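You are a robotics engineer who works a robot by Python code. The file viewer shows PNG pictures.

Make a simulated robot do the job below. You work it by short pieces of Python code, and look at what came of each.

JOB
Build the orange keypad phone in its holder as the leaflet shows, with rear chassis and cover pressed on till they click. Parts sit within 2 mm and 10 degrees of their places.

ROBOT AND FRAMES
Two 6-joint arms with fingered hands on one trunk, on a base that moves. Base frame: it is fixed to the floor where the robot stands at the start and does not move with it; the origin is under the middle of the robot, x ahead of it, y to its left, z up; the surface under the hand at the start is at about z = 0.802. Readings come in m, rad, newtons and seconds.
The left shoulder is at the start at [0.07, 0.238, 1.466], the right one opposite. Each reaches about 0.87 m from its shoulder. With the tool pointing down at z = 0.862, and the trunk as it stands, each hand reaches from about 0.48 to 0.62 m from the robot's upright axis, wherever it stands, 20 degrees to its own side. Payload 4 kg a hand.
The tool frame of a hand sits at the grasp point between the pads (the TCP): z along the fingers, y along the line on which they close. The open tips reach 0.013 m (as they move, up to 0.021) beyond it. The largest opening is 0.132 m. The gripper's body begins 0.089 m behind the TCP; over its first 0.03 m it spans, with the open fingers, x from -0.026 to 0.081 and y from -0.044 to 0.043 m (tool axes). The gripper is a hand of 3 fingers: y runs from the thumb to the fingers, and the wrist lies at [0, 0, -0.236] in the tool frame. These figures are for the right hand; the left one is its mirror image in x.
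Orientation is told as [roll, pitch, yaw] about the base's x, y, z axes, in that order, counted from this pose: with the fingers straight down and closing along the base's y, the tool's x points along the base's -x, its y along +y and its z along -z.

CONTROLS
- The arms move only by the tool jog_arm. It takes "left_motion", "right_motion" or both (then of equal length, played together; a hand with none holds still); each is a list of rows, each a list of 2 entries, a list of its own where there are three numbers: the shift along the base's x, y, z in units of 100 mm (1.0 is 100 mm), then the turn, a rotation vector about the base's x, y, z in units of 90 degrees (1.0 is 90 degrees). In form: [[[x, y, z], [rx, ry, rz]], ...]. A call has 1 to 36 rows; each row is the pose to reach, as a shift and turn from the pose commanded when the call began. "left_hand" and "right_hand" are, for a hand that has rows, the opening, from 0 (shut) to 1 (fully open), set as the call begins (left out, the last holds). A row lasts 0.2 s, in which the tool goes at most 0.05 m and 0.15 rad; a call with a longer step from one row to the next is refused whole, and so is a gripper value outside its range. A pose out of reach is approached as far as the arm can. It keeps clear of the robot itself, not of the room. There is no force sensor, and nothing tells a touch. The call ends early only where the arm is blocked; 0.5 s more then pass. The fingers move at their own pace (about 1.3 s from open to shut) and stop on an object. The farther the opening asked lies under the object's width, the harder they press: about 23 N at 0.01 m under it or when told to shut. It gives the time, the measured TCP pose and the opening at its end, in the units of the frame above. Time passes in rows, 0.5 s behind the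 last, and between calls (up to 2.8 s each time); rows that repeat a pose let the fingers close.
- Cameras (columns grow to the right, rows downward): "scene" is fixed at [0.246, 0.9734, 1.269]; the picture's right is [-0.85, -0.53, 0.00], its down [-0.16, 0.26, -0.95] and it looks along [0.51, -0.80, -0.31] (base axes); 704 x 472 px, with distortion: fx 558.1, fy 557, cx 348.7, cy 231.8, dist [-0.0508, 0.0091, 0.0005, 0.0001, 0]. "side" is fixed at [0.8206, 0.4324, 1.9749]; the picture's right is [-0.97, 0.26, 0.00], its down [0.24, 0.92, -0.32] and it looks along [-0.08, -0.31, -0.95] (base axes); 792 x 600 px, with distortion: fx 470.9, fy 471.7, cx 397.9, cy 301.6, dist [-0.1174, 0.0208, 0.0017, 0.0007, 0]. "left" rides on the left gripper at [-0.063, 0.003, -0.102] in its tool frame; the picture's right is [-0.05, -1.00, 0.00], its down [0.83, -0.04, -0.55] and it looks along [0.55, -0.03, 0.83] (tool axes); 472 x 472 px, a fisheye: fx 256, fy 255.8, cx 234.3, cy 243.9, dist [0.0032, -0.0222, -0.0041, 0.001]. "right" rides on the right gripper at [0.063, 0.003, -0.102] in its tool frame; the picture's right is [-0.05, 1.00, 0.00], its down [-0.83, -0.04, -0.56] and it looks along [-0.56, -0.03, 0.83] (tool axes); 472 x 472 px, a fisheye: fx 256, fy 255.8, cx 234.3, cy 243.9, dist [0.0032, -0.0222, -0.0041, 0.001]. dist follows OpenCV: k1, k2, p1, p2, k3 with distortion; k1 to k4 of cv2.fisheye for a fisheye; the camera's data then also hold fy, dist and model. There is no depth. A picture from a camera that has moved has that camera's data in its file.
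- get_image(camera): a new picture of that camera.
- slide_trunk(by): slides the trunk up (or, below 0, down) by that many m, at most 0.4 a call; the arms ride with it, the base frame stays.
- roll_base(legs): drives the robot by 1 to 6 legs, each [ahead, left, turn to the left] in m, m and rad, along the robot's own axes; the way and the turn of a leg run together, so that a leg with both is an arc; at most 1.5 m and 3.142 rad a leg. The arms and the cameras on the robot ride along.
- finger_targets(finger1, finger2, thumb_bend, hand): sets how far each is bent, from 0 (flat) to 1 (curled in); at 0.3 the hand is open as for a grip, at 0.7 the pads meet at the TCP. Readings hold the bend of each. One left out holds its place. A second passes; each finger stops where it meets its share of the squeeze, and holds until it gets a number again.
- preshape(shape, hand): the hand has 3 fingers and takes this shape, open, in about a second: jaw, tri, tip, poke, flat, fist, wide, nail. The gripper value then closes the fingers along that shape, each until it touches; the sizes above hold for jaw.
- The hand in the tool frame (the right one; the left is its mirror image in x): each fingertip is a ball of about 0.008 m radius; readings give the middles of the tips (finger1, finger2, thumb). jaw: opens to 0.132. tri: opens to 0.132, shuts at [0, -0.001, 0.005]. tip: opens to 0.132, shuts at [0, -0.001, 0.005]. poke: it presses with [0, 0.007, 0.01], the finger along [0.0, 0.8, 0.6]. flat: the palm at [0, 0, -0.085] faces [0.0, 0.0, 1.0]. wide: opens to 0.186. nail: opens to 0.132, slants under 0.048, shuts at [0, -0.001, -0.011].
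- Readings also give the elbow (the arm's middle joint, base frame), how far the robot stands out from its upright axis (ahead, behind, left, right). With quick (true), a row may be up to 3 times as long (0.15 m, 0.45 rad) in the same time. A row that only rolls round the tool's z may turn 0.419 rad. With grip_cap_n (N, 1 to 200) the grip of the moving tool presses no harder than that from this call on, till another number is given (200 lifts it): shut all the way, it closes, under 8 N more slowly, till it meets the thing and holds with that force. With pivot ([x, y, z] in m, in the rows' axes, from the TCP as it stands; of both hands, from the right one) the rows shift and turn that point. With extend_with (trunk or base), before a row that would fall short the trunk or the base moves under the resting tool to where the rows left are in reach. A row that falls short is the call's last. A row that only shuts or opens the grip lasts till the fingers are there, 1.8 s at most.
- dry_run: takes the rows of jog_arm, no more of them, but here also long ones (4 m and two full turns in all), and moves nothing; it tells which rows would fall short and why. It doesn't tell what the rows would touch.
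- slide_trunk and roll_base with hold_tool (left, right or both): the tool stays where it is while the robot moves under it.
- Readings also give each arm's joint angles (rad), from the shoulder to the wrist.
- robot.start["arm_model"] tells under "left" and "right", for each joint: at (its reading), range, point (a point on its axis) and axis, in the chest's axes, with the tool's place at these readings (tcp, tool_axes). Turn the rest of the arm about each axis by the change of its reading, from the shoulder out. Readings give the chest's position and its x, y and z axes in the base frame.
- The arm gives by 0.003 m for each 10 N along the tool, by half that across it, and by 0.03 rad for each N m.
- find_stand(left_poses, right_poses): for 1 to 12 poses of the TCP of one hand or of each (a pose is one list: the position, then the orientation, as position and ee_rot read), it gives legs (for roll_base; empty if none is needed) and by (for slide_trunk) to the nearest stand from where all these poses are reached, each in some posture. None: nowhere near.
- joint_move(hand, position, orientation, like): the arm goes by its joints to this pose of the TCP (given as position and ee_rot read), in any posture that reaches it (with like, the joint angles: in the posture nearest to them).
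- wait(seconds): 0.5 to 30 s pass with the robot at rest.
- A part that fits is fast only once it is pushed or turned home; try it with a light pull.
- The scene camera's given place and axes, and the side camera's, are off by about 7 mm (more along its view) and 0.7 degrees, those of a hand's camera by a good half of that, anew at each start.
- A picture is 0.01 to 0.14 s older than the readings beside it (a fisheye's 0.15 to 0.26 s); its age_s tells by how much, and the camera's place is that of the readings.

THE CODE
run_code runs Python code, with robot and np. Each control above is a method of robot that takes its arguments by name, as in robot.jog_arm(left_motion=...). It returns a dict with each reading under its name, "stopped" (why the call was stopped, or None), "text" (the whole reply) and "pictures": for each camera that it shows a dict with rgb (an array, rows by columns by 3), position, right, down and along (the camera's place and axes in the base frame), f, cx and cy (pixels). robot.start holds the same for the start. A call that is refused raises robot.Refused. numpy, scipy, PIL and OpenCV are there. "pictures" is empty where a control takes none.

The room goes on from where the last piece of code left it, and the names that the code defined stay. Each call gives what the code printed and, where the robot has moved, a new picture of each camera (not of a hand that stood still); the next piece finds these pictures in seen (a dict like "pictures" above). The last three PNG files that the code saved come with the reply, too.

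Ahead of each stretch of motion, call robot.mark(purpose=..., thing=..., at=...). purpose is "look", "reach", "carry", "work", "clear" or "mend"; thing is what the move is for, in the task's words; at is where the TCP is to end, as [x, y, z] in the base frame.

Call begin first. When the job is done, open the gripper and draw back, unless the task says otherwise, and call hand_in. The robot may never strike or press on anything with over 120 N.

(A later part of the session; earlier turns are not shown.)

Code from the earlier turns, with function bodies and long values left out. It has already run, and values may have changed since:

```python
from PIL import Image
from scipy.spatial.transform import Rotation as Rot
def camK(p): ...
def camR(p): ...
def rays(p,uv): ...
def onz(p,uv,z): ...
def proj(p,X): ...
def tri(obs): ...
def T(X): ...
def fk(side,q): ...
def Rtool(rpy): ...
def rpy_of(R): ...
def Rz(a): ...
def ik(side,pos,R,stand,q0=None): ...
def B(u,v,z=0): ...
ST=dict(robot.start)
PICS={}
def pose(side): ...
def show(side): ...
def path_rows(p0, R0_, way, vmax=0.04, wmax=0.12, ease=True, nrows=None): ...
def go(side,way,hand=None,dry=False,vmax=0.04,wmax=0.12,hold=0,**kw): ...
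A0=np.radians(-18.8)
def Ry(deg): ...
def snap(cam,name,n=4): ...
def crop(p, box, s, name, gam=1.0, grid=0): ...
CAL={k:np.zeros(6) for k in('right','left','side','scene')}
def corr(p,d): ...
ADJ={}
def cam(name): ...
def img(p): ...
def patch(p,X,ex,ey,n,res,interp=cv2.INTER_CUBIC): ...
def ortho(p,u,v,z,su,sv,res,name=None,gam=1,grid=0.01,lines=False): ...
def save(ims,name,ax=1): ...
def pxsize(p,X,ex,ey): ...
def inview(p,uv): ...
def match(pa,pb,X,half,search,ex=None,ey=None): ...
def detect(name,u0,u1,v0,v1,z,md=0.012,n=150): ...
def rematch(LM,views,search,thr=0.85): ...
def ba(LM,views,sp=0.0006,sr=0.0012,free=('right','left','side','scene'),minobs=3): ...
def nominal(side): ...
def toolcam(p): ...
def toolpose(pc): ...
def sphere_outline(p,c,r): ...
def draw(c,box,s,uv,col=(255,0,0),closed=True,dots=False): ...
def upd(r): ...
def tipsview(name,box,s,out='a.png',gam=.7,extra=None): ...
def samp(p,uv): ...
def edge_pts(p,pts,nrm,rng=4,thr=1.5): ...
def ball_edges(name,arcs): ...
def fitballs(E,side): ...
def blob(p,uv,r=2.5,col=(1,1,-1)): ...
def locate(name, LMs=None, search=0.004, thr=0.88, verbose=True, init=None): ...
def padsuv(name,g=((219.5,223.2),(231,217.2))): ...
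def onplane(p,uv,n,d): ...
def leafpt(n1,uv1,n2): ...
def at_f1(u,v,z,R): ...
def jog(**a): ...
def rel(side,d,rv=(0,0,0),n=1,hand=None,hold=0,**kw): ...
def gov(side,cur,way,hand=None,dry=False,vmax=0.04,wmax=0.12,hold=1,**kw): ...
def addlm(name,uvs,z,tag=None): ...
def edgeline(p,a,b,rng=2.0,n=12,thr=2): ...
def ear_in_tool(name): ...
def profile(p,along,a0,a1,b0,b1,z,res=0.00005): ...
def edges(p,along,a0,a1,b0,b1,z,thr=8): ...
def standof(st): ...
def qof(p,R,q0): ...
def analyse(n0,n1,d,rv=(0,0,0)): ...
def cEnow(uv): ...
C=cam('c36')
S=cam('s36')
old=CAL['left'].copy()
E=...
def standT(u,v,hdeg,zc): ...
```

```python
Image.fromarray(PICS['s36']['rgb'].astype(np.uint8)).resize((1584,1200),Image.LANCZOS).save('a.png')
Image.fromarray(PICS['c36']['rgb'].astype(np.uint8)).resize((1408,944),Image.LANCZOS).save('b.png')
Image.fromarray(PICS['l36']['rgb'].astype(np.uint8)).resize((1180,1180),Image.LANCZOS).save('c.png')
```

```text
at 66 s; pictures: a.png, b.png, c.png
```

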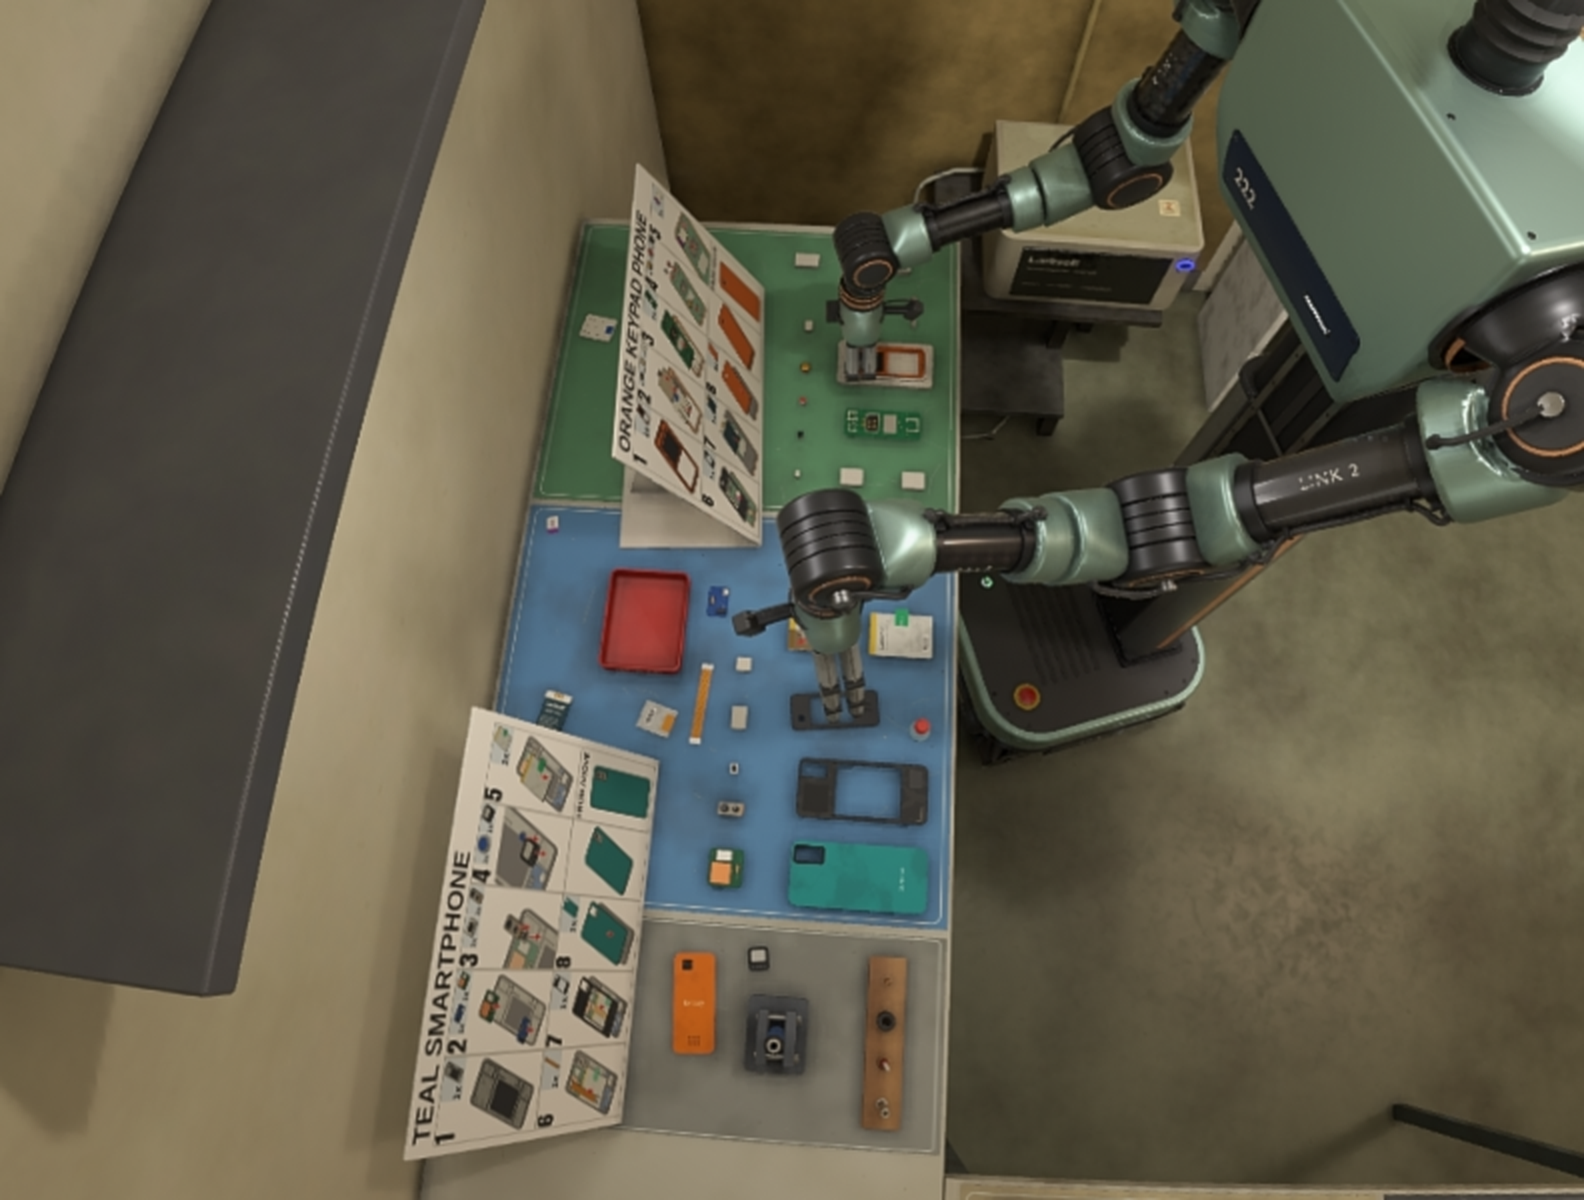

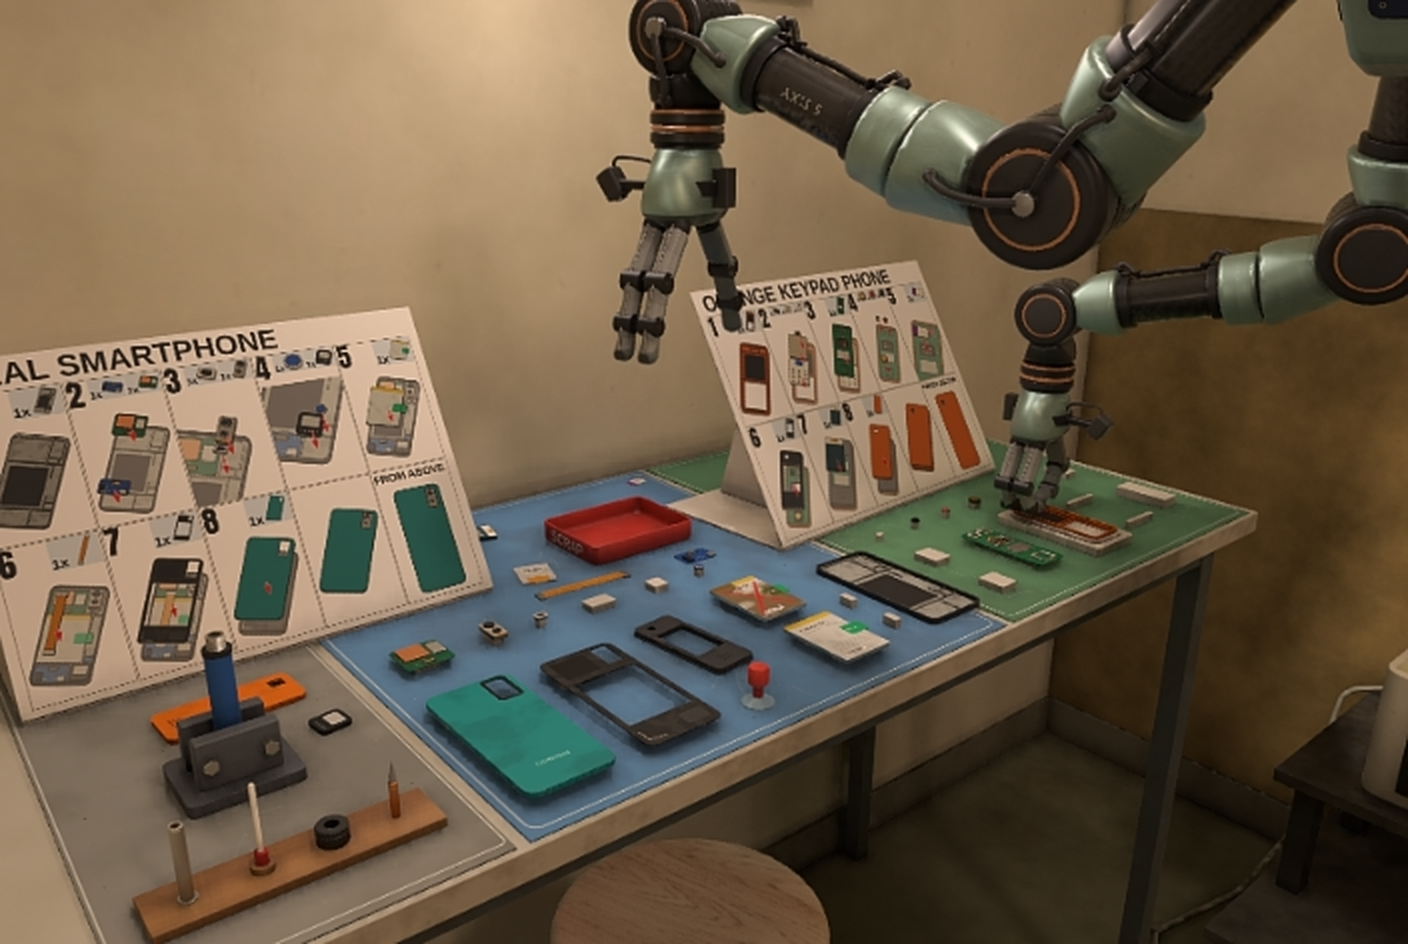

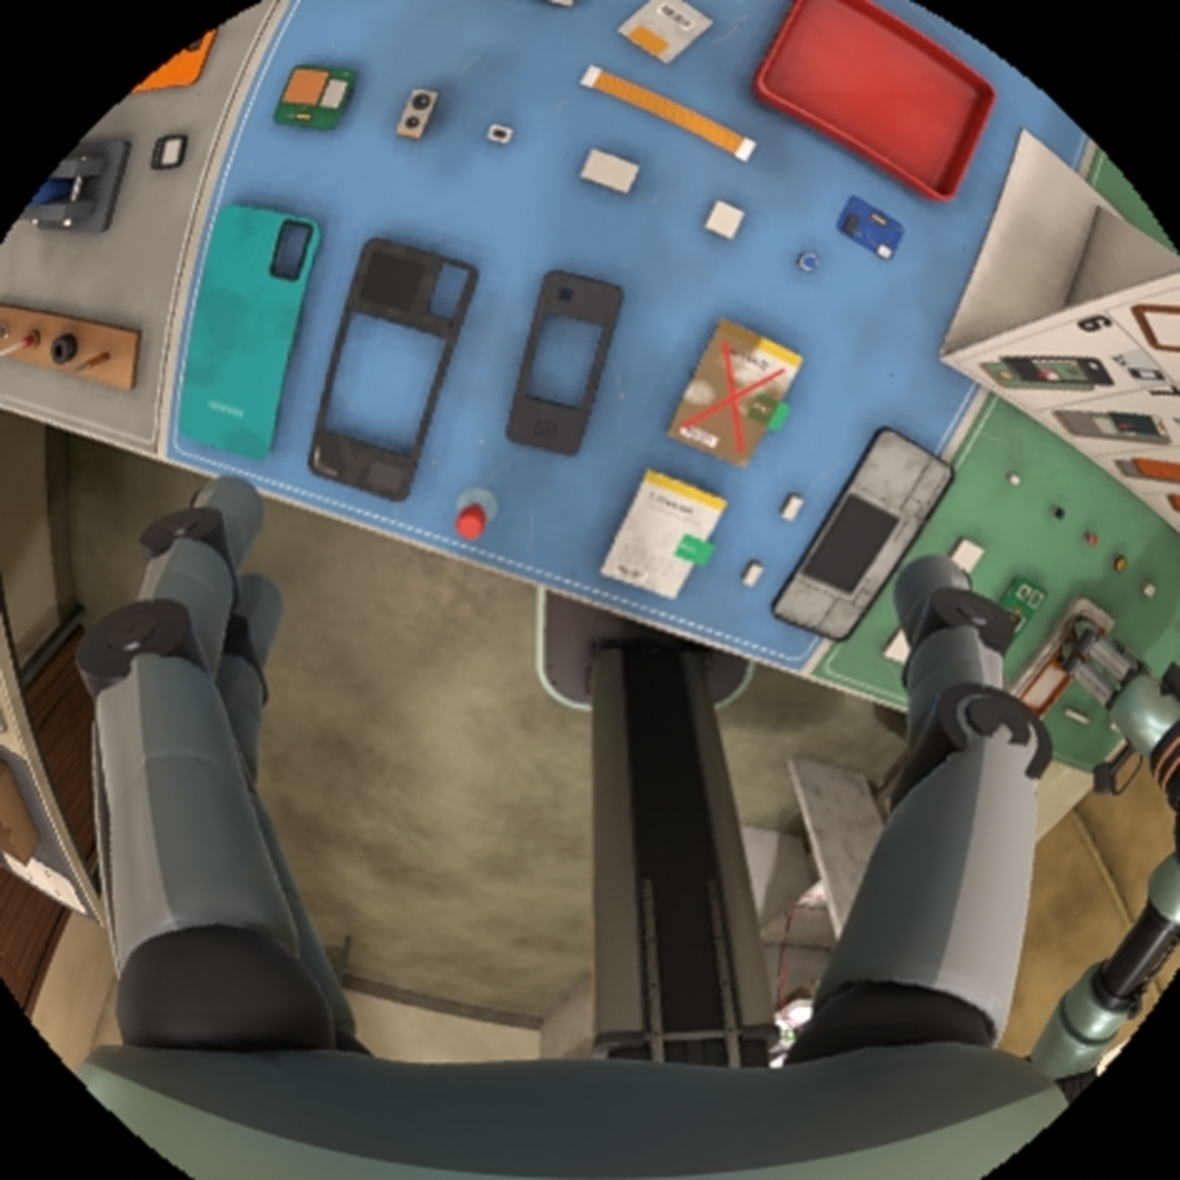

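```python
pts={'disp':(B(.841,.445,.797),Ry(-106)),'disp_hi':(B(.83,.43,.87),Ry(-106)),'place':(B(.593,-.093,.812),Ry(-90)),'place_hi':(B(.593,-.093,.86),Ry(-90))}
res=[]
for zc in (1.30,1.366,1.42):
  for h in (-60,-50,-40,-30):
    for u in (0.10,0.16,0.22,0.28):
      for v in (0.0,0.06,0.12,0.18):
        st=standT(u,v,h,zc); ok=True; qs=[]
        for k,(p,R) in pts.items():
            q,e,P=ik('left',p,R,st)
            if e>1e-3: ok=False;break
            qs.append(q)
        if ok: res.append((zc,h,u,v,qs))
print(len(res))
for r in res: print(r[:4],[np.round(q[[0,1,3,4,5,6]],2).tolist() for q in (r[4][0],r[4][2])])
# oven top
s=cam('s36'); 
for z in (0.5,0.6,0.7,0.8): print(z,T(onz(s,np.array([1003/2,245/2]),z)),T(onz(s,np.array([1200/2,250/2]),z)), proj(cam('c36'),onz(s,np.array([1003/2,245/2]),z)))
```

```text
12
(1.3, -40, 0.1, 0.12) [[0.36, 0.94, 0.58, 0.9, -1.3, -0.36], [0.33, -0.22, 1.43, -0.21, -1.77, 0.73]]
(1.3, -40, 0.1, 0.18) [[0.32, 0.89, 0.77, 0.85, -1.36, -0.19], [0.49, -0.28, 1.18, -0.25, -1.68, 0.81]]
(1.366, -50, 0.1, 0.18) [[0.21, 0.94, 0.42, 1.07, -1.11, -0.37], [0.37, -0.08, 1.2, -0.07, -1.57, 0.9]]
(1.366, -40, 0.16, 0.06) [[0.14, 0.94, 0.51, 1.1, -1.12, -0.49], [0.05, -0.23, 1.59, -0.23, -1.64, 0.69]]
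(1.366, -40, 0.16, 0.12) [[0.03, 0.92, 0.79, 1.05, -1.16, -0.24], [0.18, -0.31, 1.39, -0.3, -1.59, 0.75]]
(1.366, -40, 0.16, 0.18) [[0.05, 0.86, 0.94, 0.94, -1.22, -0.08], [0.35, -0.36, 1.14, -0.34, -1.51, 0.85]]
(1.42, -60, 0.16, 0.18) [[-0.43, 0.97, 0.66, 1.59, -0.85, -0.28], [0.13, 0.0, 1.34, -0.0, -1.48, 1.05]]
(1.42, -50, 0.16, 0.12) [[0.06, 0.9, 0.31, 1.26, -0.96, -0.55], [0.1, -0.11, 1.38, -0.11, -1.48, 0.89]]
(1.42, -50, 0.16, 0.18) [[-0.11, 0.89, 0.69, 1.18, -0.99, -0.21], [0.27, -0.17, 1.15, -0.17, -1.42, 0.94]]
(1.42, -50, 0.22, 0.18) [[-0.49, 0.97, 1.08, 1.27, -0.86, 0.06], [0.14, -0.29, 1.27, -0.29, -1.43, 0.96]]
(1.42, -40, 0.16, 0.18) [[0.24, 0.74, 0.59, 0.82, -1.09, -0.26], [0.4, -0.32, 0.89, -0.3, -1.33, 0.9]]
(1.42, -40, 0.22, 0.06) [[-0.13, 0.9, 0.69, 1.2, -0.98, -0.39], [-0.08, -0.32, 1.52, -0.32, -1.45, 0.71]]
0.5 [ 0.3302 -0.5872  0.5   ] [-0.0654 -0.6132  0.5   ] [696.9933 351.6794]
0.6 [ 0.3509 -0.5013  0.6   ] [-0.0179 -0.5256  0.6   ] [684.0294 325.4827]
0.7 [ 0.3717 -0.4155  0.7   ] [ 0.0296 -0.4381  0.7   ] [669.6277 296.5371]
0.8 [ 0.3924 -0.3297  0.8   ] [ 0.0771 -0.3505  0.8   ] [653.5454 264.414 ]
at 66 s; pictures: none, as the robot has not moved
```

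```python
def curstand():
    x,y,h=ST['robot x, y, heading']; return (x,y,h,ST['chest position'][2])
def equiv(stand,pos,R):
    x,y,h,zc=stand; X,Y,H,Zc=curstand(); Rr=Rz(H-h)
    return Rr@(np.array(pos)-[x,y,zc])+[X,Y,Zc], Rr@R
def dry(side,way,stand=None,verbose=True):
    p0,R0_=pose(side); rows=[]; 
    prev=Rot.from_matrix(R0_); acc=np.zeros(3)
    for p,R in way:
        if stand is not None: p,R=equiv(stand,p,R)
        rv=(Rot.from_matrix(R)*Rot.from_matrix(R0_).inv()).as_rotvec()
        rows.append([((np.array(p)-p0)/0.1).tolist(),(rv/(np.pi/2)).tolist()])
    r=robot.dry_run(**{side+'_motion':rows})
    if verbose: print(r['text'][:700])
    return r
c=cam('c36'); print(T(onz(c,np.array([1052/2,735/2]),0)),T(onz(c,np.array([1290/2,790/2]),0.08)))
way=[(B(.76,.40,.95),Ry(-70)),(B(.83,.43,.87),Ry(-106)),(B(.841,.445,.799),Ry(-106)),(B(.835,.44,.87),Ry(-106)),(B(.72,.25,.89),Ry(-100)),(B(.64,.08,.88),Ry(-95)),(B(.593,-.093,.86),Ry(-90)),(B(.593,-.093,.812),Ry(-90))]
for st in [(.16,.18,-40,1.366),(.14,.18,-45,1.366),(.15,.18,-47,1.39),(.16,.18,-50,1.42),(.12,.18,-48,1.366)]:
    print(st); dry('left',way,standT(*st))
    for p,R in (way[2],way[-1]):
        q,e,P=ik('left',p,R,standT(*st)); print(np.round(q,2),round(e,4),'elbow',T(P[3]).round(3))
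```

```text
[ 1.0227 -0.8991  0.    ] [ 0.5602 -0.9576  0.08  ]
(0.16, 0.18, -40, 1.366)
left hand would fall short: row 1, 2, 7, 8 (row 1: joint 5 at its end (1 is at the shoulder); short by 0.456 m and 0.506 rad; no clear posture reaches the last pose from here; it does with the base 0.0 m ahead and -0.1 to the left; it does with the tool turned by [-0.524, 0.052, 0.0] rad about the base axes; with extend_with the robot looks for a place from which the rows are in reach)
left fingertips at the last pose, as now bent (base frame): [[0.739, 0.146, 0.908], [0.724, 0.164, 0.908], [0.618, 0.059, 0.909]]
[ 0.04  0.87  0.    0.95  0.94 -1.22 -0.07] 0.0 elbow [0.552 0.481 1.16 ]
[ 0.35 -0.36  0.    1.14 -0.34 -1.51  0.85] 0.0 elbow [0.393 0.148 1.095]
(0.14, 0.18, -45, 1.366)
left hand would fall short: row 1, 2, 7, 8 (row 1: joint 5 at its end (1 is at the shoulder); short by 0.512 m and 0.419 rad; no clear posture reaches the last pose from here; it does with the base 0.0 m ahead and -0.1 to the left; it does with the tool turned by [-0.192, 0.192, 0.0] rad about the base axes; with extend_with the robot looks for a place from which the rows are in reach)
left fingertips at the last pose, as now bent (base frame): [[0.742, 0.209, 0.908], [0.725, 0.226, 0.908], [0.628, 0.112, 0.909]]
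[-0.02  0.94  0.    0.85  1.08 -1.15 -0.12] 0.0 elbow [0.558 0.465 1.176]
[ 0.34 -0.24  0.    1.2  -0.23 -1.55  0.87] 0.0 elbow [0.396 0.153 1.083]
(0.15, 0.18, -47, 1.39)
left hand would fall short: row 1, 2, 7, 8 (row 1: joint 5 at its end (1 is at the shoulder); short by 0.529 m and 0.384 rad; no clear posture reaches the last pose from here; it does with the base 0.0 m ahead and -0.1 to the left; it does with the tool turned by [-0.192, 0.175, 0.0] rad about the base axes; with extend_with the robot looks for a place from which the rows are in reach)
left fingertips at the last pose, as now bent (base frame): [[0.729, 0.222, 0.884], [0.711, 0.238, 0.884], [0.619, 0.121, 0.885]]
[-0.08  0.93  0.    0.81  1.13 -1.08 -0.14] 0.0 elbow [0.568 0.457 1.196]
[ 0.3  -0.22  0.    1.18 -0.21 -1.5   0.9 ] 0.0 elbow [0.404 0.156 1.101]
(0.16, 0.18, -50, 1.42)
left hand would fall short: row 1, 2, 3, 7, 8 (row 1: joint 5 at its end (1 is at the shoulder); short by 0.557 m and 0.332 rad; no clear posture reaches the last pose from here; it does with the base 0.0 m ahead and -0.1 to the left; it does with the tool turned by [-0.209, 0.175, 0.0] rad about the base axes; with extend_with the robot looks for a place from which the rows are in reach)
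left fingertips at the last pose, as now bent (base frame): [[0.712, 0.243, 0.854], [0.694, 0.259, 0.854], [0.607, 0.137, 0.855]]
[-0.12  0.9   0.    0.7   1.19 -0.99 -0.2 ] 0.0 elbow [0.582 0.437 1.218]
[ 0.27 -0.17  0.    1.15 -0.17 -1.42  0.94] 0.0 elbow [0.417 0.159 1.124]
(0.12, 0.18, -48, 1.366)
left hand would fall short: row 1, 2 (row 1: joint 5 at its end (1 is at the shoulder); short by 0.543 m and 0.367 rad; another posture of the arm reaches the last pose; with extend_with the robot looks for a place from which the rows are in reach)
left fingertips at the last pose, as now bent (base frame): [[0.746, 0.254, 0.908], [0.728, 0.27, 0.908], [0.637, 0.151, 0.909]]
[ 0.02  0.96  0.    0.7   1.13 -1.13 -0.21] 0.0 elbow [0.56  0.439 1.182]
[ 0.35 -0.15  0.    1.21 -0.14 -1.57  0.89] 0.0 elbow [0.398 0.155 1.079]
at 66 s; pictures: scene, side
```

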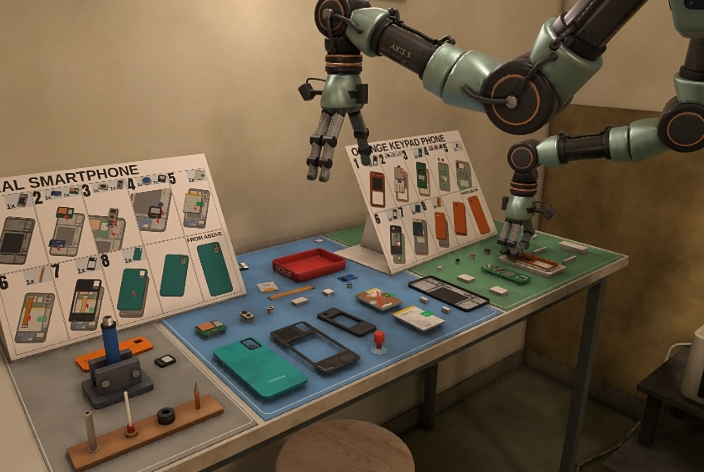

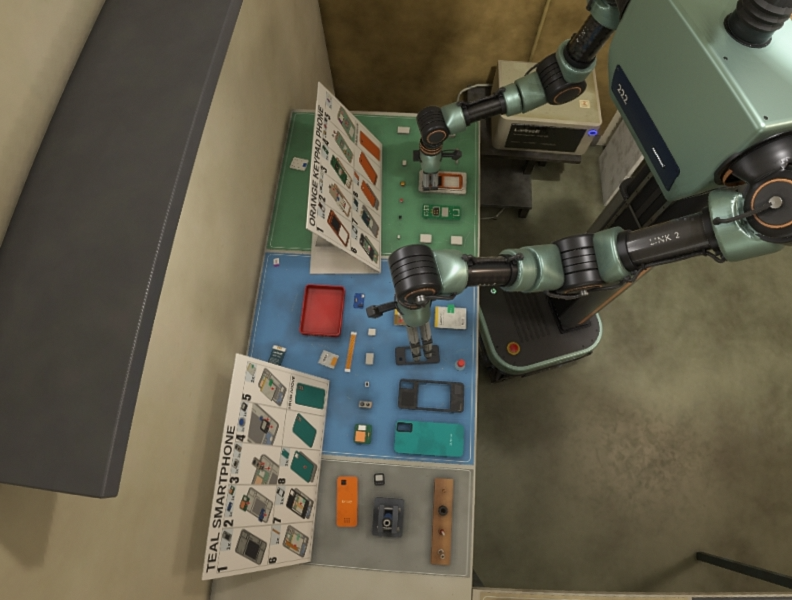

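```python
from scipy.spatial import cKDTree
def quad(a,b,c,d,st=0.008):
    a,b,c,d=map(np.array,(a,b,c,d)); n=int(np.linalg.norm(b-a)/st)+2; m=int(np.linalg.norm(d-a)/st)+2
    s,t=np.meshgrid(np.linspace(0,1,n),np.linspace(0,1,m)); s=s.reshape(-1,1); t=t.reshape(-1,1)
    return (a*(1-s)+b*s)*(1-t)+(d*(1-s)+c*s)*t
def ol(v,z): return (0.7386-0.0721*v+0.5785*(z-0.8),v,z)
OBS={'orange':np.vstack([quad(ol(-.222,.8),ol(.205,.8),(0.878,.213,1.065),(0.907,-.2125,1.065),0.004)]),
 'orange_back':quad((0.92,-.2,.805),(0.92,.2,.805),(0.85,.2,1.0),(0.87,-.2,1.0)),
 'teal':quad((.832,.5,.8),(.832,.93,.8),(.983,.93,1.065),(.983,.5,1.065),0.004),
 'teal_side':quad((.832,.5,.8),(1.02,.5,.8),(.983,.5,1.065),(.98,.5,1.06)),
 'wall':quad((1.06,-.9,.8),(1.06,1.2,.8),(1.06,1.2,1.6),(1.06,-.9,1.6),0.01),
 'shelf':quad((.87,-.9,1.55),(.87,.9,1.55),(1.06,.9,1.55),(1.06,-.9,1.55),0.015),
 'vise':np.vstack([quad((.61,.767,.86),(.697,.767,.86),(.697,.852,.86),(.61,.852,.86)),np.c_[np.full(12,.655),np.full(12,.81),np.linspace(.86,.935,12)]]),
 'tray':quad((.82,.245,.826),(.925,.245,.826),(.925,.385,.826),(.82,.385,.826)),
 'tools':quad((.49,.72,.88),(.54,.72,.88),(.54,.92,.88),(.49,.92,.88)),
 'suction':np.c_[np.full(5,.51),np.full(5,.45),np.linspace(.8,.84,5)],
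 'leftfurn':quad((-.3,.93,0),(.46,.93,0),(.46,.93,1.0),(-.3,.93,1.0),0.02),
 'rwall':quad((-.3,-.88,0),(1.06,-.88,0),(1.06,-.88,1.6),(-.3,-.88,1.6),0.03)}
KD={k:cKDTree(v) for k,v in OBS.items()}
def handsph(side,w=0.05):
    sx=1 if side=='right' else -1; y=w/2
    S=[(x,y+.012,-.008,.009) for x in(-.012,.012)]+[(0,-y-.012,-.008,.009)]+[(x,y+.03,-.018,.013) for x in(-.012,.012)]+[(0,-y-.03,-.018,.013)]
    S+=[(x,max(.045,y+.015),-.06,.015) for x in(-.012,.012)]+[(0,-max(.045,y+.015),-.06,.015),(0,0,-.11,.045),(0,0,-.16,.04),(0,0,-.2,.04),(0,0,-.236,.052),(sx*.068,.003,-.105,.022),(sx*.06,0,-.14,.02)]
    return np.array(S)
def clear(side,pos,R,stand,w=0.05,q0=None):
    q,e,P=ik(side,pos,R,stand,q0); S=handsph(side,w); X=S[:,:3]@R.T+pos; r=S[:,3]
    fa=P[3]+(P[5]-P[3])*np.linspace(0,.9,10)[:,None]; ua=P[1]+(P[3]-P[1])*np.linspace(0,.9,8)[:,None]
    X=np.vstack([X,fa,ua]); r=np.r_[r,[.055,.05,.047,.045,.04,.033,.033,.035,.04,.045],[.055]*8]
    XT=T(X); best=(9,None,None)
    for k,t in KD.items():
        d=t.query(XT)[0]-r; i=d.argmin()
        if d[i]<best[0]: best=(round(d[i],3),k,int(i))
    return best,q,e
def baseclear(stand):
    x,y,h,_=stand; out={}
    for k,(u,v,r) in dict(stool=(.66,.38,.17),leg=(.50,-.27,.03),oven1=(.1,-.44,0),oven2=(.3,-.44,0),oven3=(.5,-.44,0)).items():
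        p=(Rz(h).T@(B(u,v)-[x,y,0]))[:2]; d=np.abs(p)-np.array([.21,.22])+.05; out[k]=round(np.linalg.norm(np.maximum(d,0))-.05-r,3)
    return min(out.items(),key=lambda a:a[1])
def leg(a,b):
    # arc leg from stand a to stand b
    d=Rz(a[2]).T@np.array([b[0]-a[0],b[1]-a[1],0]); return [d[0],d[1],b[2]-a[2]]
def sweep(a,b,hands,n=8):
    for t in np.linspace(0,1,n):
        st=tuple(np.array(a)*(1-t)+np.array(b)*t); o=[]
        for side,(p,R,w) in hands.items():
            Rr=Rz(st[2]-a[2]); pp=Rr@(p-[a[0],a[1],a[3]])+[st[0],st[1],st[3]]
            c,q,e=clear(side,pp,Rr@R,st,w); o.append((side,T(pp).round(3).tolist(),c))
        print(round(t,2),baseclear(st),o)
def toS(stand,pos,R):  # pose at the current stand that rides to (pos,R) at `stand`
    return equiv(stand,pos,R)
L1=standT(.235,.09,0,1.366); WL=standT(.08,.02,-38,1.366)
for p,R in [(B(.81,.425,.945),Ry(-106)),(B(.841,.445,.85),Ry(-106)),(B(.841,.445,.797),Ry(-106))]:
    c,q,e=clear('left',p,R,L1,.055); print(c,q.round(2),round(e,4))
for p,R in [(B(.593,-.093,.90),Ry(-90)),(B(.593,-.093,.812),Ry(-90))]:
    c,q,e=clear('left',p,R,WL,.042); print(c,q.round(2),round(e,4))
pl,Rl=toS(L1,B(.81,.425,.945),Ry(-106)); print('left pre now',T(pl))
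pr,Rr_=pose('right'); pr2=np.array([0.1684+.42,0.0356-.32,1.0])
sweep(curstand(),L1[:3]+(1.465,),{'left':(pl,Rl,.13),'right':(pr2,Rr_,.012)})
print(leg(curstand(),L1))
dry('left',[(pl,Rl)]); dry('right',[(pr+[0,0,.03],Rr_),(pr2,Rr_)])
```

```text
(np.float64(0.08), 'teal', 4) [ 0.58  0.22  0.    1.26  0.19 -1.85 -0.35] 0.0
(np.float64(0.04), 'tray', 3) [ 0.73  0.2   0.    0.7   0.15 -1.45 -0.43] 0.0
(np.float64(0.021), 'tray', 3) [ 0.92  0.18  0.    0.19  0.12 -1.11 -0.48] 0.0033
(np.float64(0.133), 'orange', 4) [ 0.21 -0.04  0.    1.69 -0.04 -1.91  0.66] 0.0
(np.float64(0.092), 'orange', 4) [ 0.18 -0.03  0.    1.45 -0.03 -1.64  0.67] 0.0
left pre now [0.5843 0.5904 1.0443]
0.0 ('stool', np.float64(0.199)) [('left', [0.584, 0.59, 1.044], (np.float64(0.209), 'tools', 2)), ('right', [0.649, -0.08, 1.0], (np.float64(0.168), 'orange', 0))]
0.14 ('stool', np.float64(0.181)) [('left', [0.62, 0.57, 1.044], (np.float64(0.219), 'teal', 3)), ('right', [0.653, -0.103, 1.0], (np.float64(0.165), 'orange', 0))]
0.29 ('stool', np.float64(0.162)) [('left', [0.654, 0.548, 1.044], (np.float64(0.188), 'teal', 4)), ('right', [0.656, -0.125, 1.0], (np.float64(0.163), 'orange', 0))]
0.43 ('stool', np.float64(0.142)) [('left', [0.688, 0.525, 1.044], (np.float64(0.159), 'teal', 4)), ('right', [0.658, -0.147, 1.0], (np.float64(0.162), 'orange', 3))]
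0.57 ('stool', np.float64(0.123)) [('left', [0.72, 0.501, 1.044], (np.float64(0.131), 'teal_side', 4)), ('right', [0.658, -0.169, 1.0], (np.float64(0.161), 'orange', 3))]
0.71 ('stool', np.float64(0.104)) [('left', [0.751, 0.477, 1.044], (np.float64(0.107), 'teal', 4)), ('right', [0.658, -0.19, 1.0], (np.float64(0.161), 'orange', 3))]
0.86 ('stool', np.float64(0.087)) [('left', [0.781, 0.451, 1.044], (np.float64(0.095), 'teal_side', 4)), ('right', [0.657, -0.21, 1.0], (np.float64(0.162), 'orange', 3))]
1.0 ('stool', np.float64(0.071)) [('left', [0.81, 0.425, 1.044], (np.float64(0.099), 'teal_side', 4)), ('right', [0.655, -0.23, 1.0], (np.float64(0.164), 'orange', 3))]
[np.float64(0.08306648869793465), np.float64(-0.02613400496875743), np.float64(-0.32812189937493397)]
every row is in reach
left fingertips at the last pose, as now bent (base frame): [[0.811, 0.341, 1.041], [0.817, 0.364, 1.041], [0.671, 0.394, 1.042]]
every row is in reach
right fingertips at the last pose, as now bent (base frame): [[0.578, -0.269, 1.012], [0.602, -0.272, 1.011], [0.584, -0.3, 1.011]]
at 66 s; pictures: scene, side
```

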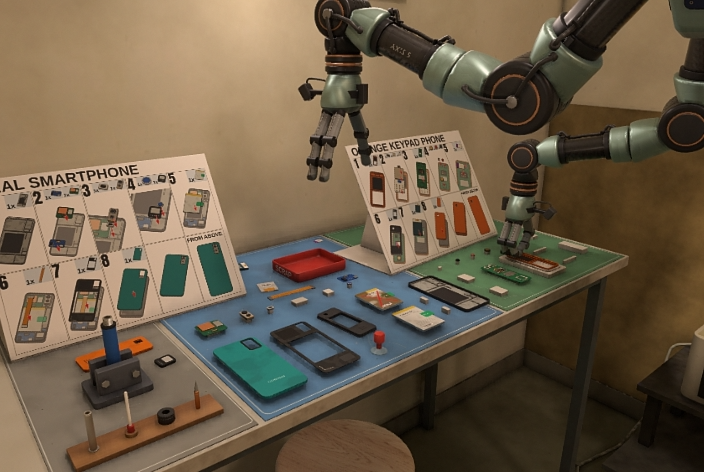

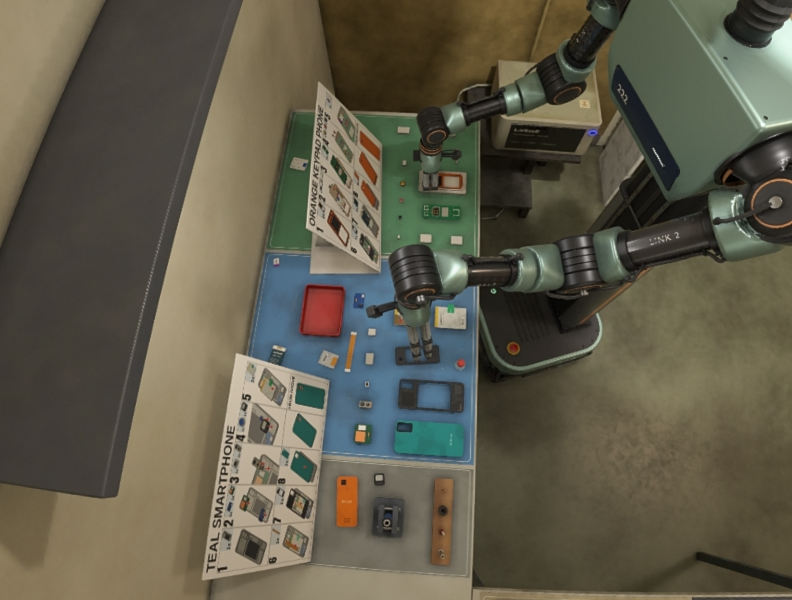

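```python
def dry(side,way,stand=None,verbose=True):
    p0,R0_=pose(side); rows=[]
    for p,R in way:
        if stand is not None: p,R=equiv(stand,p,R)
        rv=(Rot.from_matrix(R)*Rot.from_matrix(R0_).inv()).as_rotvec()
        rows.append([((np.array(p)-p0)/0.1).tolist(),(rv/(np.pi/2)).tolist()])
    r=robot.dry_run(**{side+'_motion':rows})
    if verbose: print(r['text'].split('\n')[0][:500])
    return r
L1=standT(.25,.05,-10,1.34); WL=standT(.06,.04,-38,1.34)
print(baseclear(L1),baseclear(WL))
for p,R in [(B(.81,.425,.93),Ry(-106)),(B(.841,.445,.85),Ry(-106)),(B(.841,.445,.797),Ry(-106))]:
    c,q,e=clear('left',p,R,L1,.055); print(c,q.round(2),round(e,4))
for p,R in [(B(.593,-.093,.88),Ry(-90)),(B(.593,-.093,.812),Ry(-90))]:
    c,q,e=clear('left',p,R,WL,.042); print(c,q.round(2),round(e,4))
pl,Rl=toS(L1,B(.81,.425,.93),Ry(-106)); print('left pre now',T(pl))
pr,Rr_=pose('right'); pr2=np.array([0.1684+.47,0.0356-.32,1.04])
sweep(curstand(),L1[:3]+(1.465,),{'left':(pl,Rl,.13),'right':(pr2,Rr_,.012)},5)
print(leg(curstand(),L1))
dry('left',[(pl,Rl)]); dry('right',[(pr+[0,0,.03],Rr_),(pr2,Rr_)])
dry('left',[(B(.81,.425,.93),Ry(-106)),(B(.841,.445,.85),Ry(-106)),(B(.841,.445,.797),Ry(-106))],L1)
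_=dry('left',[(B(.593,-.093,.88),Ry(-90)),(B(.593,-.093,.812),Ry(-90))],WL)
```

```text
('stool', np.float64(0.073)) ('oven1', np.float64(0.198))
(np.float64(0.077), 'teal_side', 4) [ 0.32  0.65  0.    1.49  0.64 -1.83 -0.15] 0.0
(np.float64(0.04), 'tray', 3) [ 0.43  0.55  0.    1.11  0.49 -1.6  -0.34] 0.0
(np.float64(0.021), 'tray', 3) [ 0.46  0.49  0.    0.91  0.44 -1.44 -0.4 ] 0.0
(np.float64(0.123), 'orange', 4) [ 0.3  -0.04  0.    1.59 -0.04 -1.89  0.66] 0.0
(np.float64(0.092), 'orange', 4) [ 0.28 -0.04  0.    1.41 -0.04 -1.69  0.67] 0.0
left pre now [0.458  0.6864 1.0553]
0.0 ('stool', np.float64(0.199)) [('left', [0.458, 0.686, 1.055], (np.float64(0.174), 'tools', 1)), ('right', [0.696, -0.063, 1.04], (np.float64(0.146), 'orange', 0))]
0.25 ('stool', np.float64(0.158)) [('left', [0.556, 0.633, 1.055], (np.float64(0.195), 'vise', 4)), ('right', [0.698, -0.14, 1.04], (np.float64(0.147), 'orange', 3))]
0.5 ('stool', np.float64(0.12)) [('left', [0.648, 0.571, 1.055], (np.float64(0.199), 'teal', 4)), ('right', [0.692, -0.214, 1.04], (np.float64(0.153), 'orange', 3))]
0.75 ('stool', np.float64(0.091)) [('left', [0.733, 0.502, 1.055], (np.float64(0.125), 'teal_side', 4)), ('right', [0.678, -0.283, 1.04], (np.float64(0.167), 'orange', 3))]
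1.0 ('stool', np.float64(0.073)) [('left', [0.81, 0.425, 1.055], (np.float64(0.102), 'teal_side', 4)), ('right', [0.657, -0.347, 1.04], (np.float64(0.204), 'orange', 3))]
[np.float64(0.08437559979044967), np.float64(-0.06883396080184295), np.float64(-0.5026548245743669)]
left hand would fall short: row 1 (row 1: joint 5 at its end (1 is at the shoulder); short by 0.295 m and 1.484 rad; another posture of the arm reaches the last pose; with extend_with the robot looks for a place from which the rows are in reach)
every row is in reach
left hand would fall short: row 1 (row 1: joint 5 at its end (1 is at the shoulder); short by 0.295 m and 1.484 rad; another posture of the arm reaches the last pose; with extend_with the robot looks for a place from which the rows are in reach)
every row is in reach
at 66 s; pictures: scene, side
```

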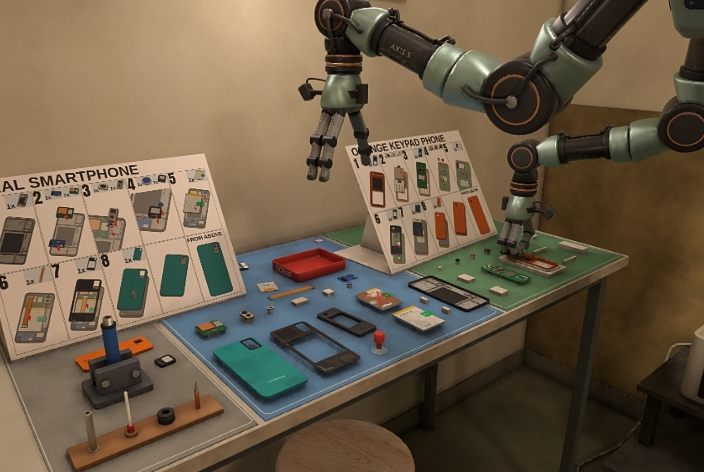

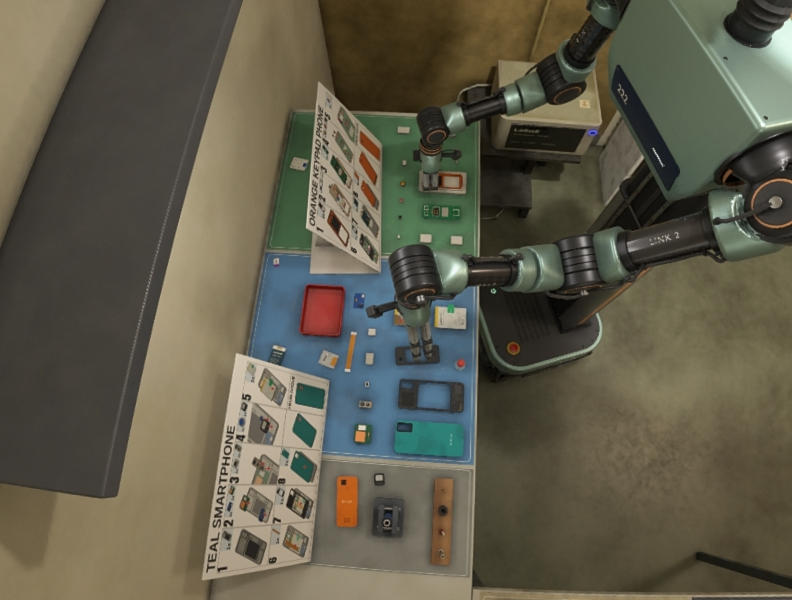

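```python
def both_rows(wl,wr,vmax=0.045,wmax=0.13,cl=None,cr=None):
    pl_,Rl_=cl or pose('left'); pr_,Rr__=cr or pose('right')
    a=path_rows(pl_,Rl_,wl,vmax,wmax); b=path_rows(pr_,Rr__,wr,vmax,wmax); n=max(len(a),len(b))
    return a+[a[-1]]*(n-len(a)), b+[b[-1]]*(n-len(b))
def rowsclear(side,rows,w=0.05,stand=None,cur=None,verbose=True):
    p0,R0_=cur or pose(side); q=np.array(ST[side+'_joint angles']); out=[]
    for d,rv in rows:
        p=p0+np.array(d)*.1; R=Rot.from_rotvec(np.array(rv)*np.pi/2).as_matrix()@R0_
        c,q,e=clear(side,p,R,stand or curstand(),w,q); out.append((c,q,e,p))
    i=int(np.argmin([o[0][0] for o in out])); Q=np.array([o[1] for o in out])
    if verbose: print(side,len(rows),'rows; min clear',out[i][0],'row',i,'ikerr',round(max(o[2] for o in out),4),'q6 min',Q[:,5].min().round(2),'q2 min',Q[:,1].min().round(2),'elbow min',Q[:,3].min().round(2),'q7',Q[:,6].min().round(2),Q[:,6].max().round(2))
    return out
pl,Rl=toS(L1,B(.815,.43,.925),Ry(-106))
p0,R0_=pose('left'); mid=np.array([0.1684+.57,0.0356+.30,1.055])
wl=[(mid,Rtool([0,0,np.radians(-45)])),(pl,Rl)]
wr=[(pr+[0,0,.025],Rr_),(pr+[.02,0,.10],Rr_),(pr2,Rr_)]
ra=path_rows(p0,R0_,wl,.045,.13); rb=path_rows(pr,Rr_,wr,.03,.13); n=max(len(ra),len(rb)); ra+=[ra[-1]]*(n-len(ra)); rb+=[rb[-1]]*(n-len(rb))
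rowsclear('left',ra,.13); rowsclear('right',rb,.012)
print(robot.dry_run(left_motion=ra,right_motion=rb)['text'][:300]); print(np.round([r[0] for r in rb],3))
```

```text
left 15 rows; min clear (np.float64(0.166), 'vise', 4) row 11 ikerr 0.0 q6 min -1.98 q2 min -0.19 elbow min 1.33 q7 -0.18 1.54
right 15 rows; min clear (np.float64(0.117), 'orange', 0) row 0 ikerr 0.0 q6 min -1.99 q2 min 0.21 elbow min 1.46 q7 -1.39 -1.3
every row is in reach
left fingertips at the last pose, as now bent (base frame): [[0.731, 0.491, 1.047], [0.733, 0.515, 1.047], [0.584, 0.518, 1.048]]
right fingertips at the last pose, as now bent (base frame): [[0.628, -0.269, 1.052], [0.652, -0.272, 1.051], [0.634, -0.3, 1.051]]
[[ 0.     0.     0.156]
 [ 0.018  0.     0.434]
 [ 0.095  0.     0.71 ]
 [ 0.192  0.     0.977]
 [ 0.291 -0.001  1.237]
 [ 0.407 -0.002  1.492]
 [ 0.539 -0.005  1.742]
 [ 0.688 -0.008  1.986]
 [ 0.801 -0.011  2.153]
 [ 0.86  -0.012  2.235]
 [ 0.86  -0.012  2.235]
 [ 0.86  -0.012  2.235]
 [ 0.86  -0.012  2.235]
 [ 0.86  -0.012  2.235]
 [ 0.86  -0.012  2.235]]
at 66 s; pictures: scene, side
```

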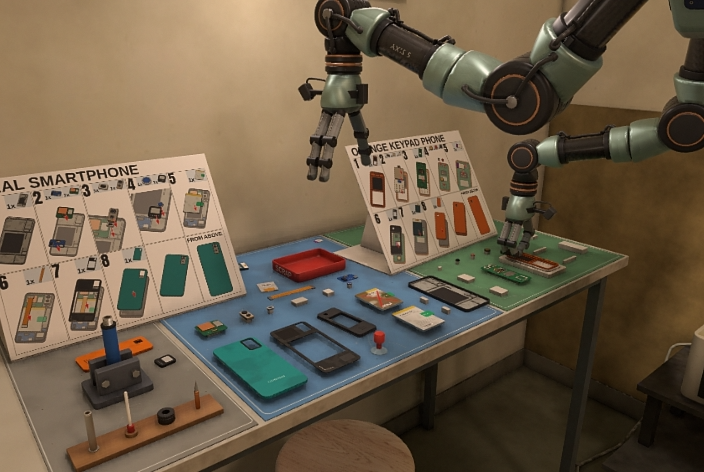

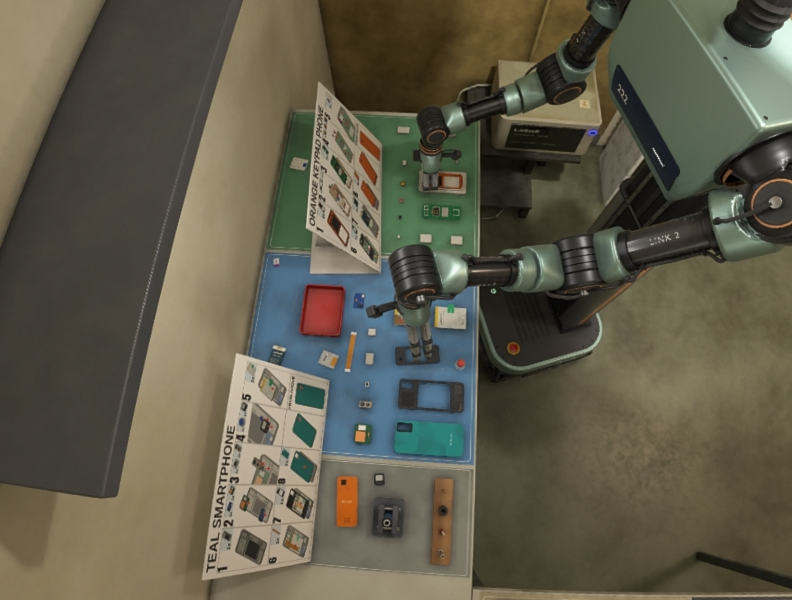

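```python
pr2=np.array([0.1684+.49,0.0356-.32,1.04])
robot.mark(purpose='clear',thing='earpiece',at=pr2.tolist())
go('right',[(pr+[0,0,.025],Rr_),(pr+[.025,0,.10],Rr_),(pr2,Rr_)],vmax=.035)
snap('right','r37'); snap('side','s37'); snap('scene','c37')
robot.mark(purpose='reach',thing='display',at=B(.841,.445,.80).tolist())
r=jog(left_motion=ra); show('left'); print(r['stopped'])
snap('left','l37')
ortho(cam('r37'),.572,-.093,.815,.16,.12,.0002,'a.png',gam=.8)
```

```text
right pos [ 0.6583 -0.2853  1.0407] T [ 0.7151 -0.0579  1.0407] rpy [  0.1   0.2 -11.7] w 0.0127 q [0.286, 0.278, 0.0, 1.7, 0.291, -1.979, -1.33] base [0.1684, 0.0356, 0.0] chest 1.4657 t 68.5
left pos [0.6574 0.5091 1.053 ] T [0.4583 0.6938 1.053 ] rpy [ -0.1  -0.1 -96.1] w 0.1321 q [0.305, 0.674, 0.0, 1.494, 0.661, -1.815, -0.152] base [0.1684, 0.0356, 0.0] chest 1.466 t 72.6
None
at 73 s; pictures: scene, right, left, side, a.png
```

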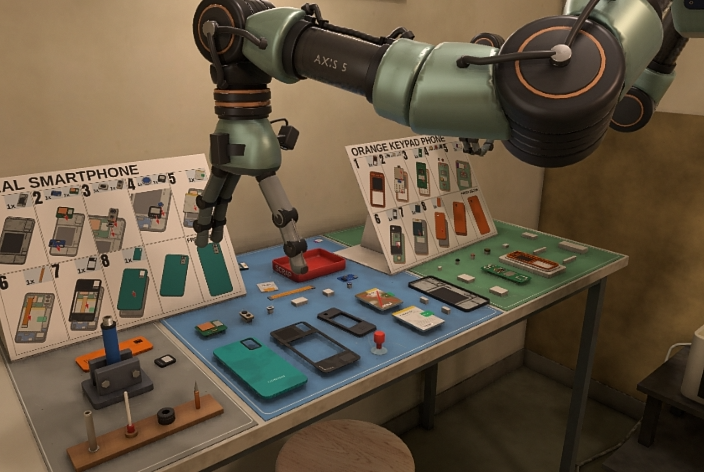

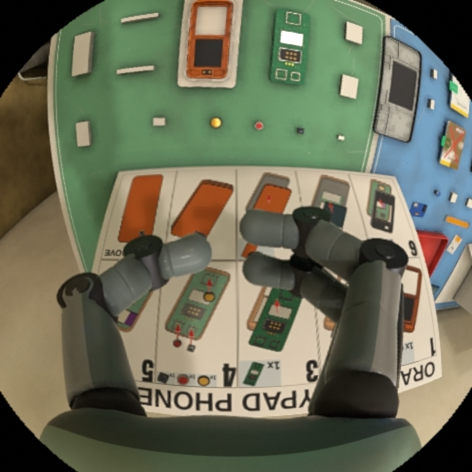

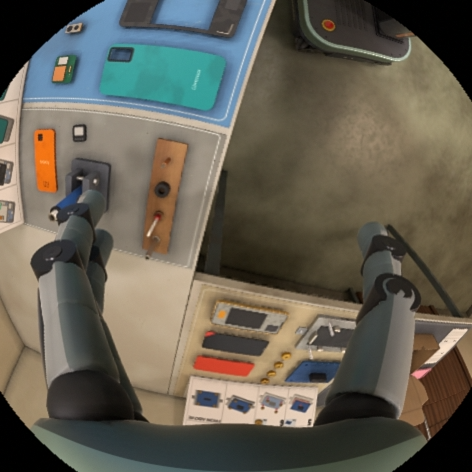

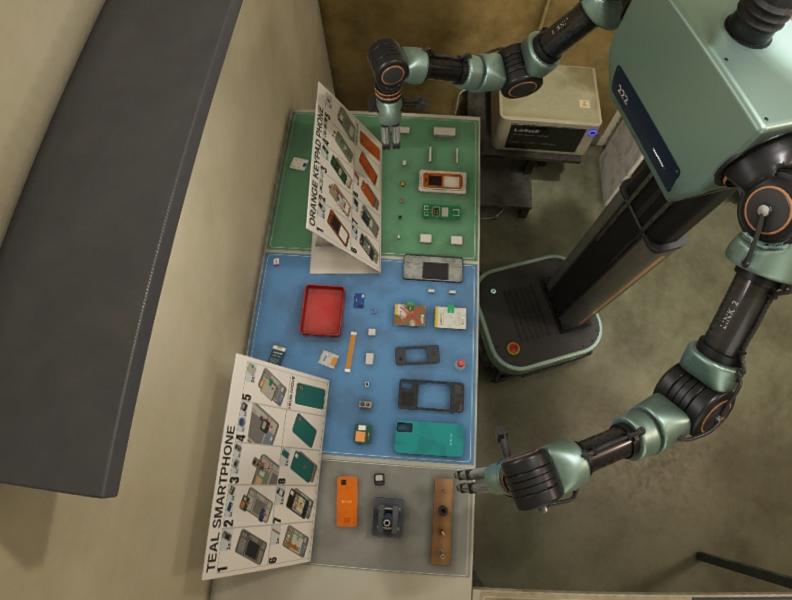

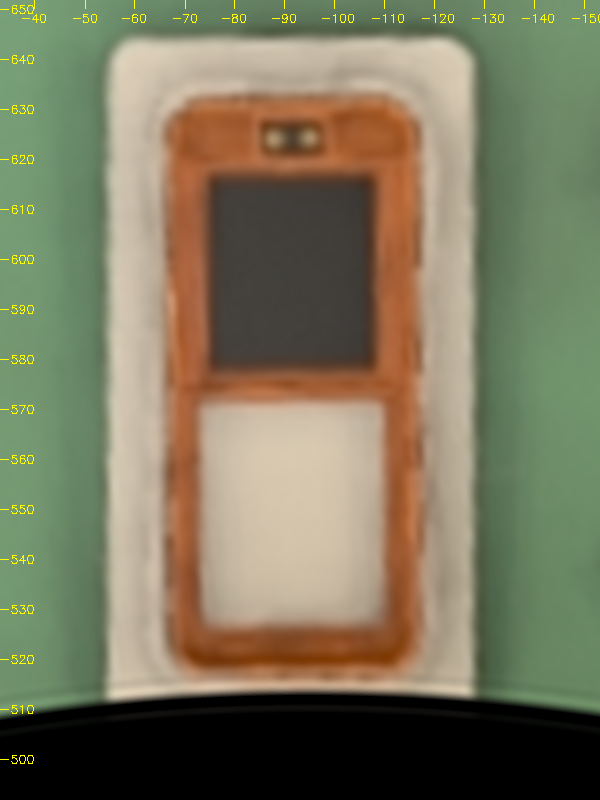

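```python
def leg(a,b):
    d=(Rz(a[2]).T@np.array([b[0]-a[0],b[1]-a[1],0]))[:2]; th=b[2]-a[2]
    if abs(th)>1e-4: d=np.linalg.solve(np.array([[np.sin(th),-(1-np.cos(th))],[1-np.cos(th),np.sin(th)]])/th,d)
    return [float(d[0]),float(d[1]),float(th)]
def showbase():
    x,y,h,z=curstand(); print('stand T',T(np.array([x,y,0]))[:2].round(4),'heading rel',round(np.degrees(h-A0),2),'chest',z,'stopped',ST['stopped'],'t',ST['time'])
print(leg(curstand(),L1))
r=upd(robot.roll_base(legs=[leg(curstand(),L1)])); showbase(); show('left'); show('right')
snap('left','l38')
```

```text
[0.09989139325358667, -0.04617260982286274, -0.5026548245743669]
stand T [0.2485 0.0527] heading rel -10.76 chest 1.4654 stopped None t 75.1
left pos [0.907  0.1404 1.0526] T [0.8134 0.4252 1.0526] rpy [  -0.1   -0.1 -125.4] w 0.1321 q [0.304, 0.674, 0.0, 1.497, 0.663, -1.815, -0.148] base [0.2522, -0.0302, -0.516] chest 1.4654 t 75.1
right pos [ 0.519  -0.5504  1.04  ] T [ 0.6687 -0.3538  1.04  ] rpy [  0.1   0.  -41.1] w 0.0127 q [0.286, 0.276, 0.0, 1.7, 0.29, -1.977, -1.33] base [0.2522, -0.0302, -0.516] chest 1.4654 t 75.1
at 75 s; pictures: scene, right, left, side
```

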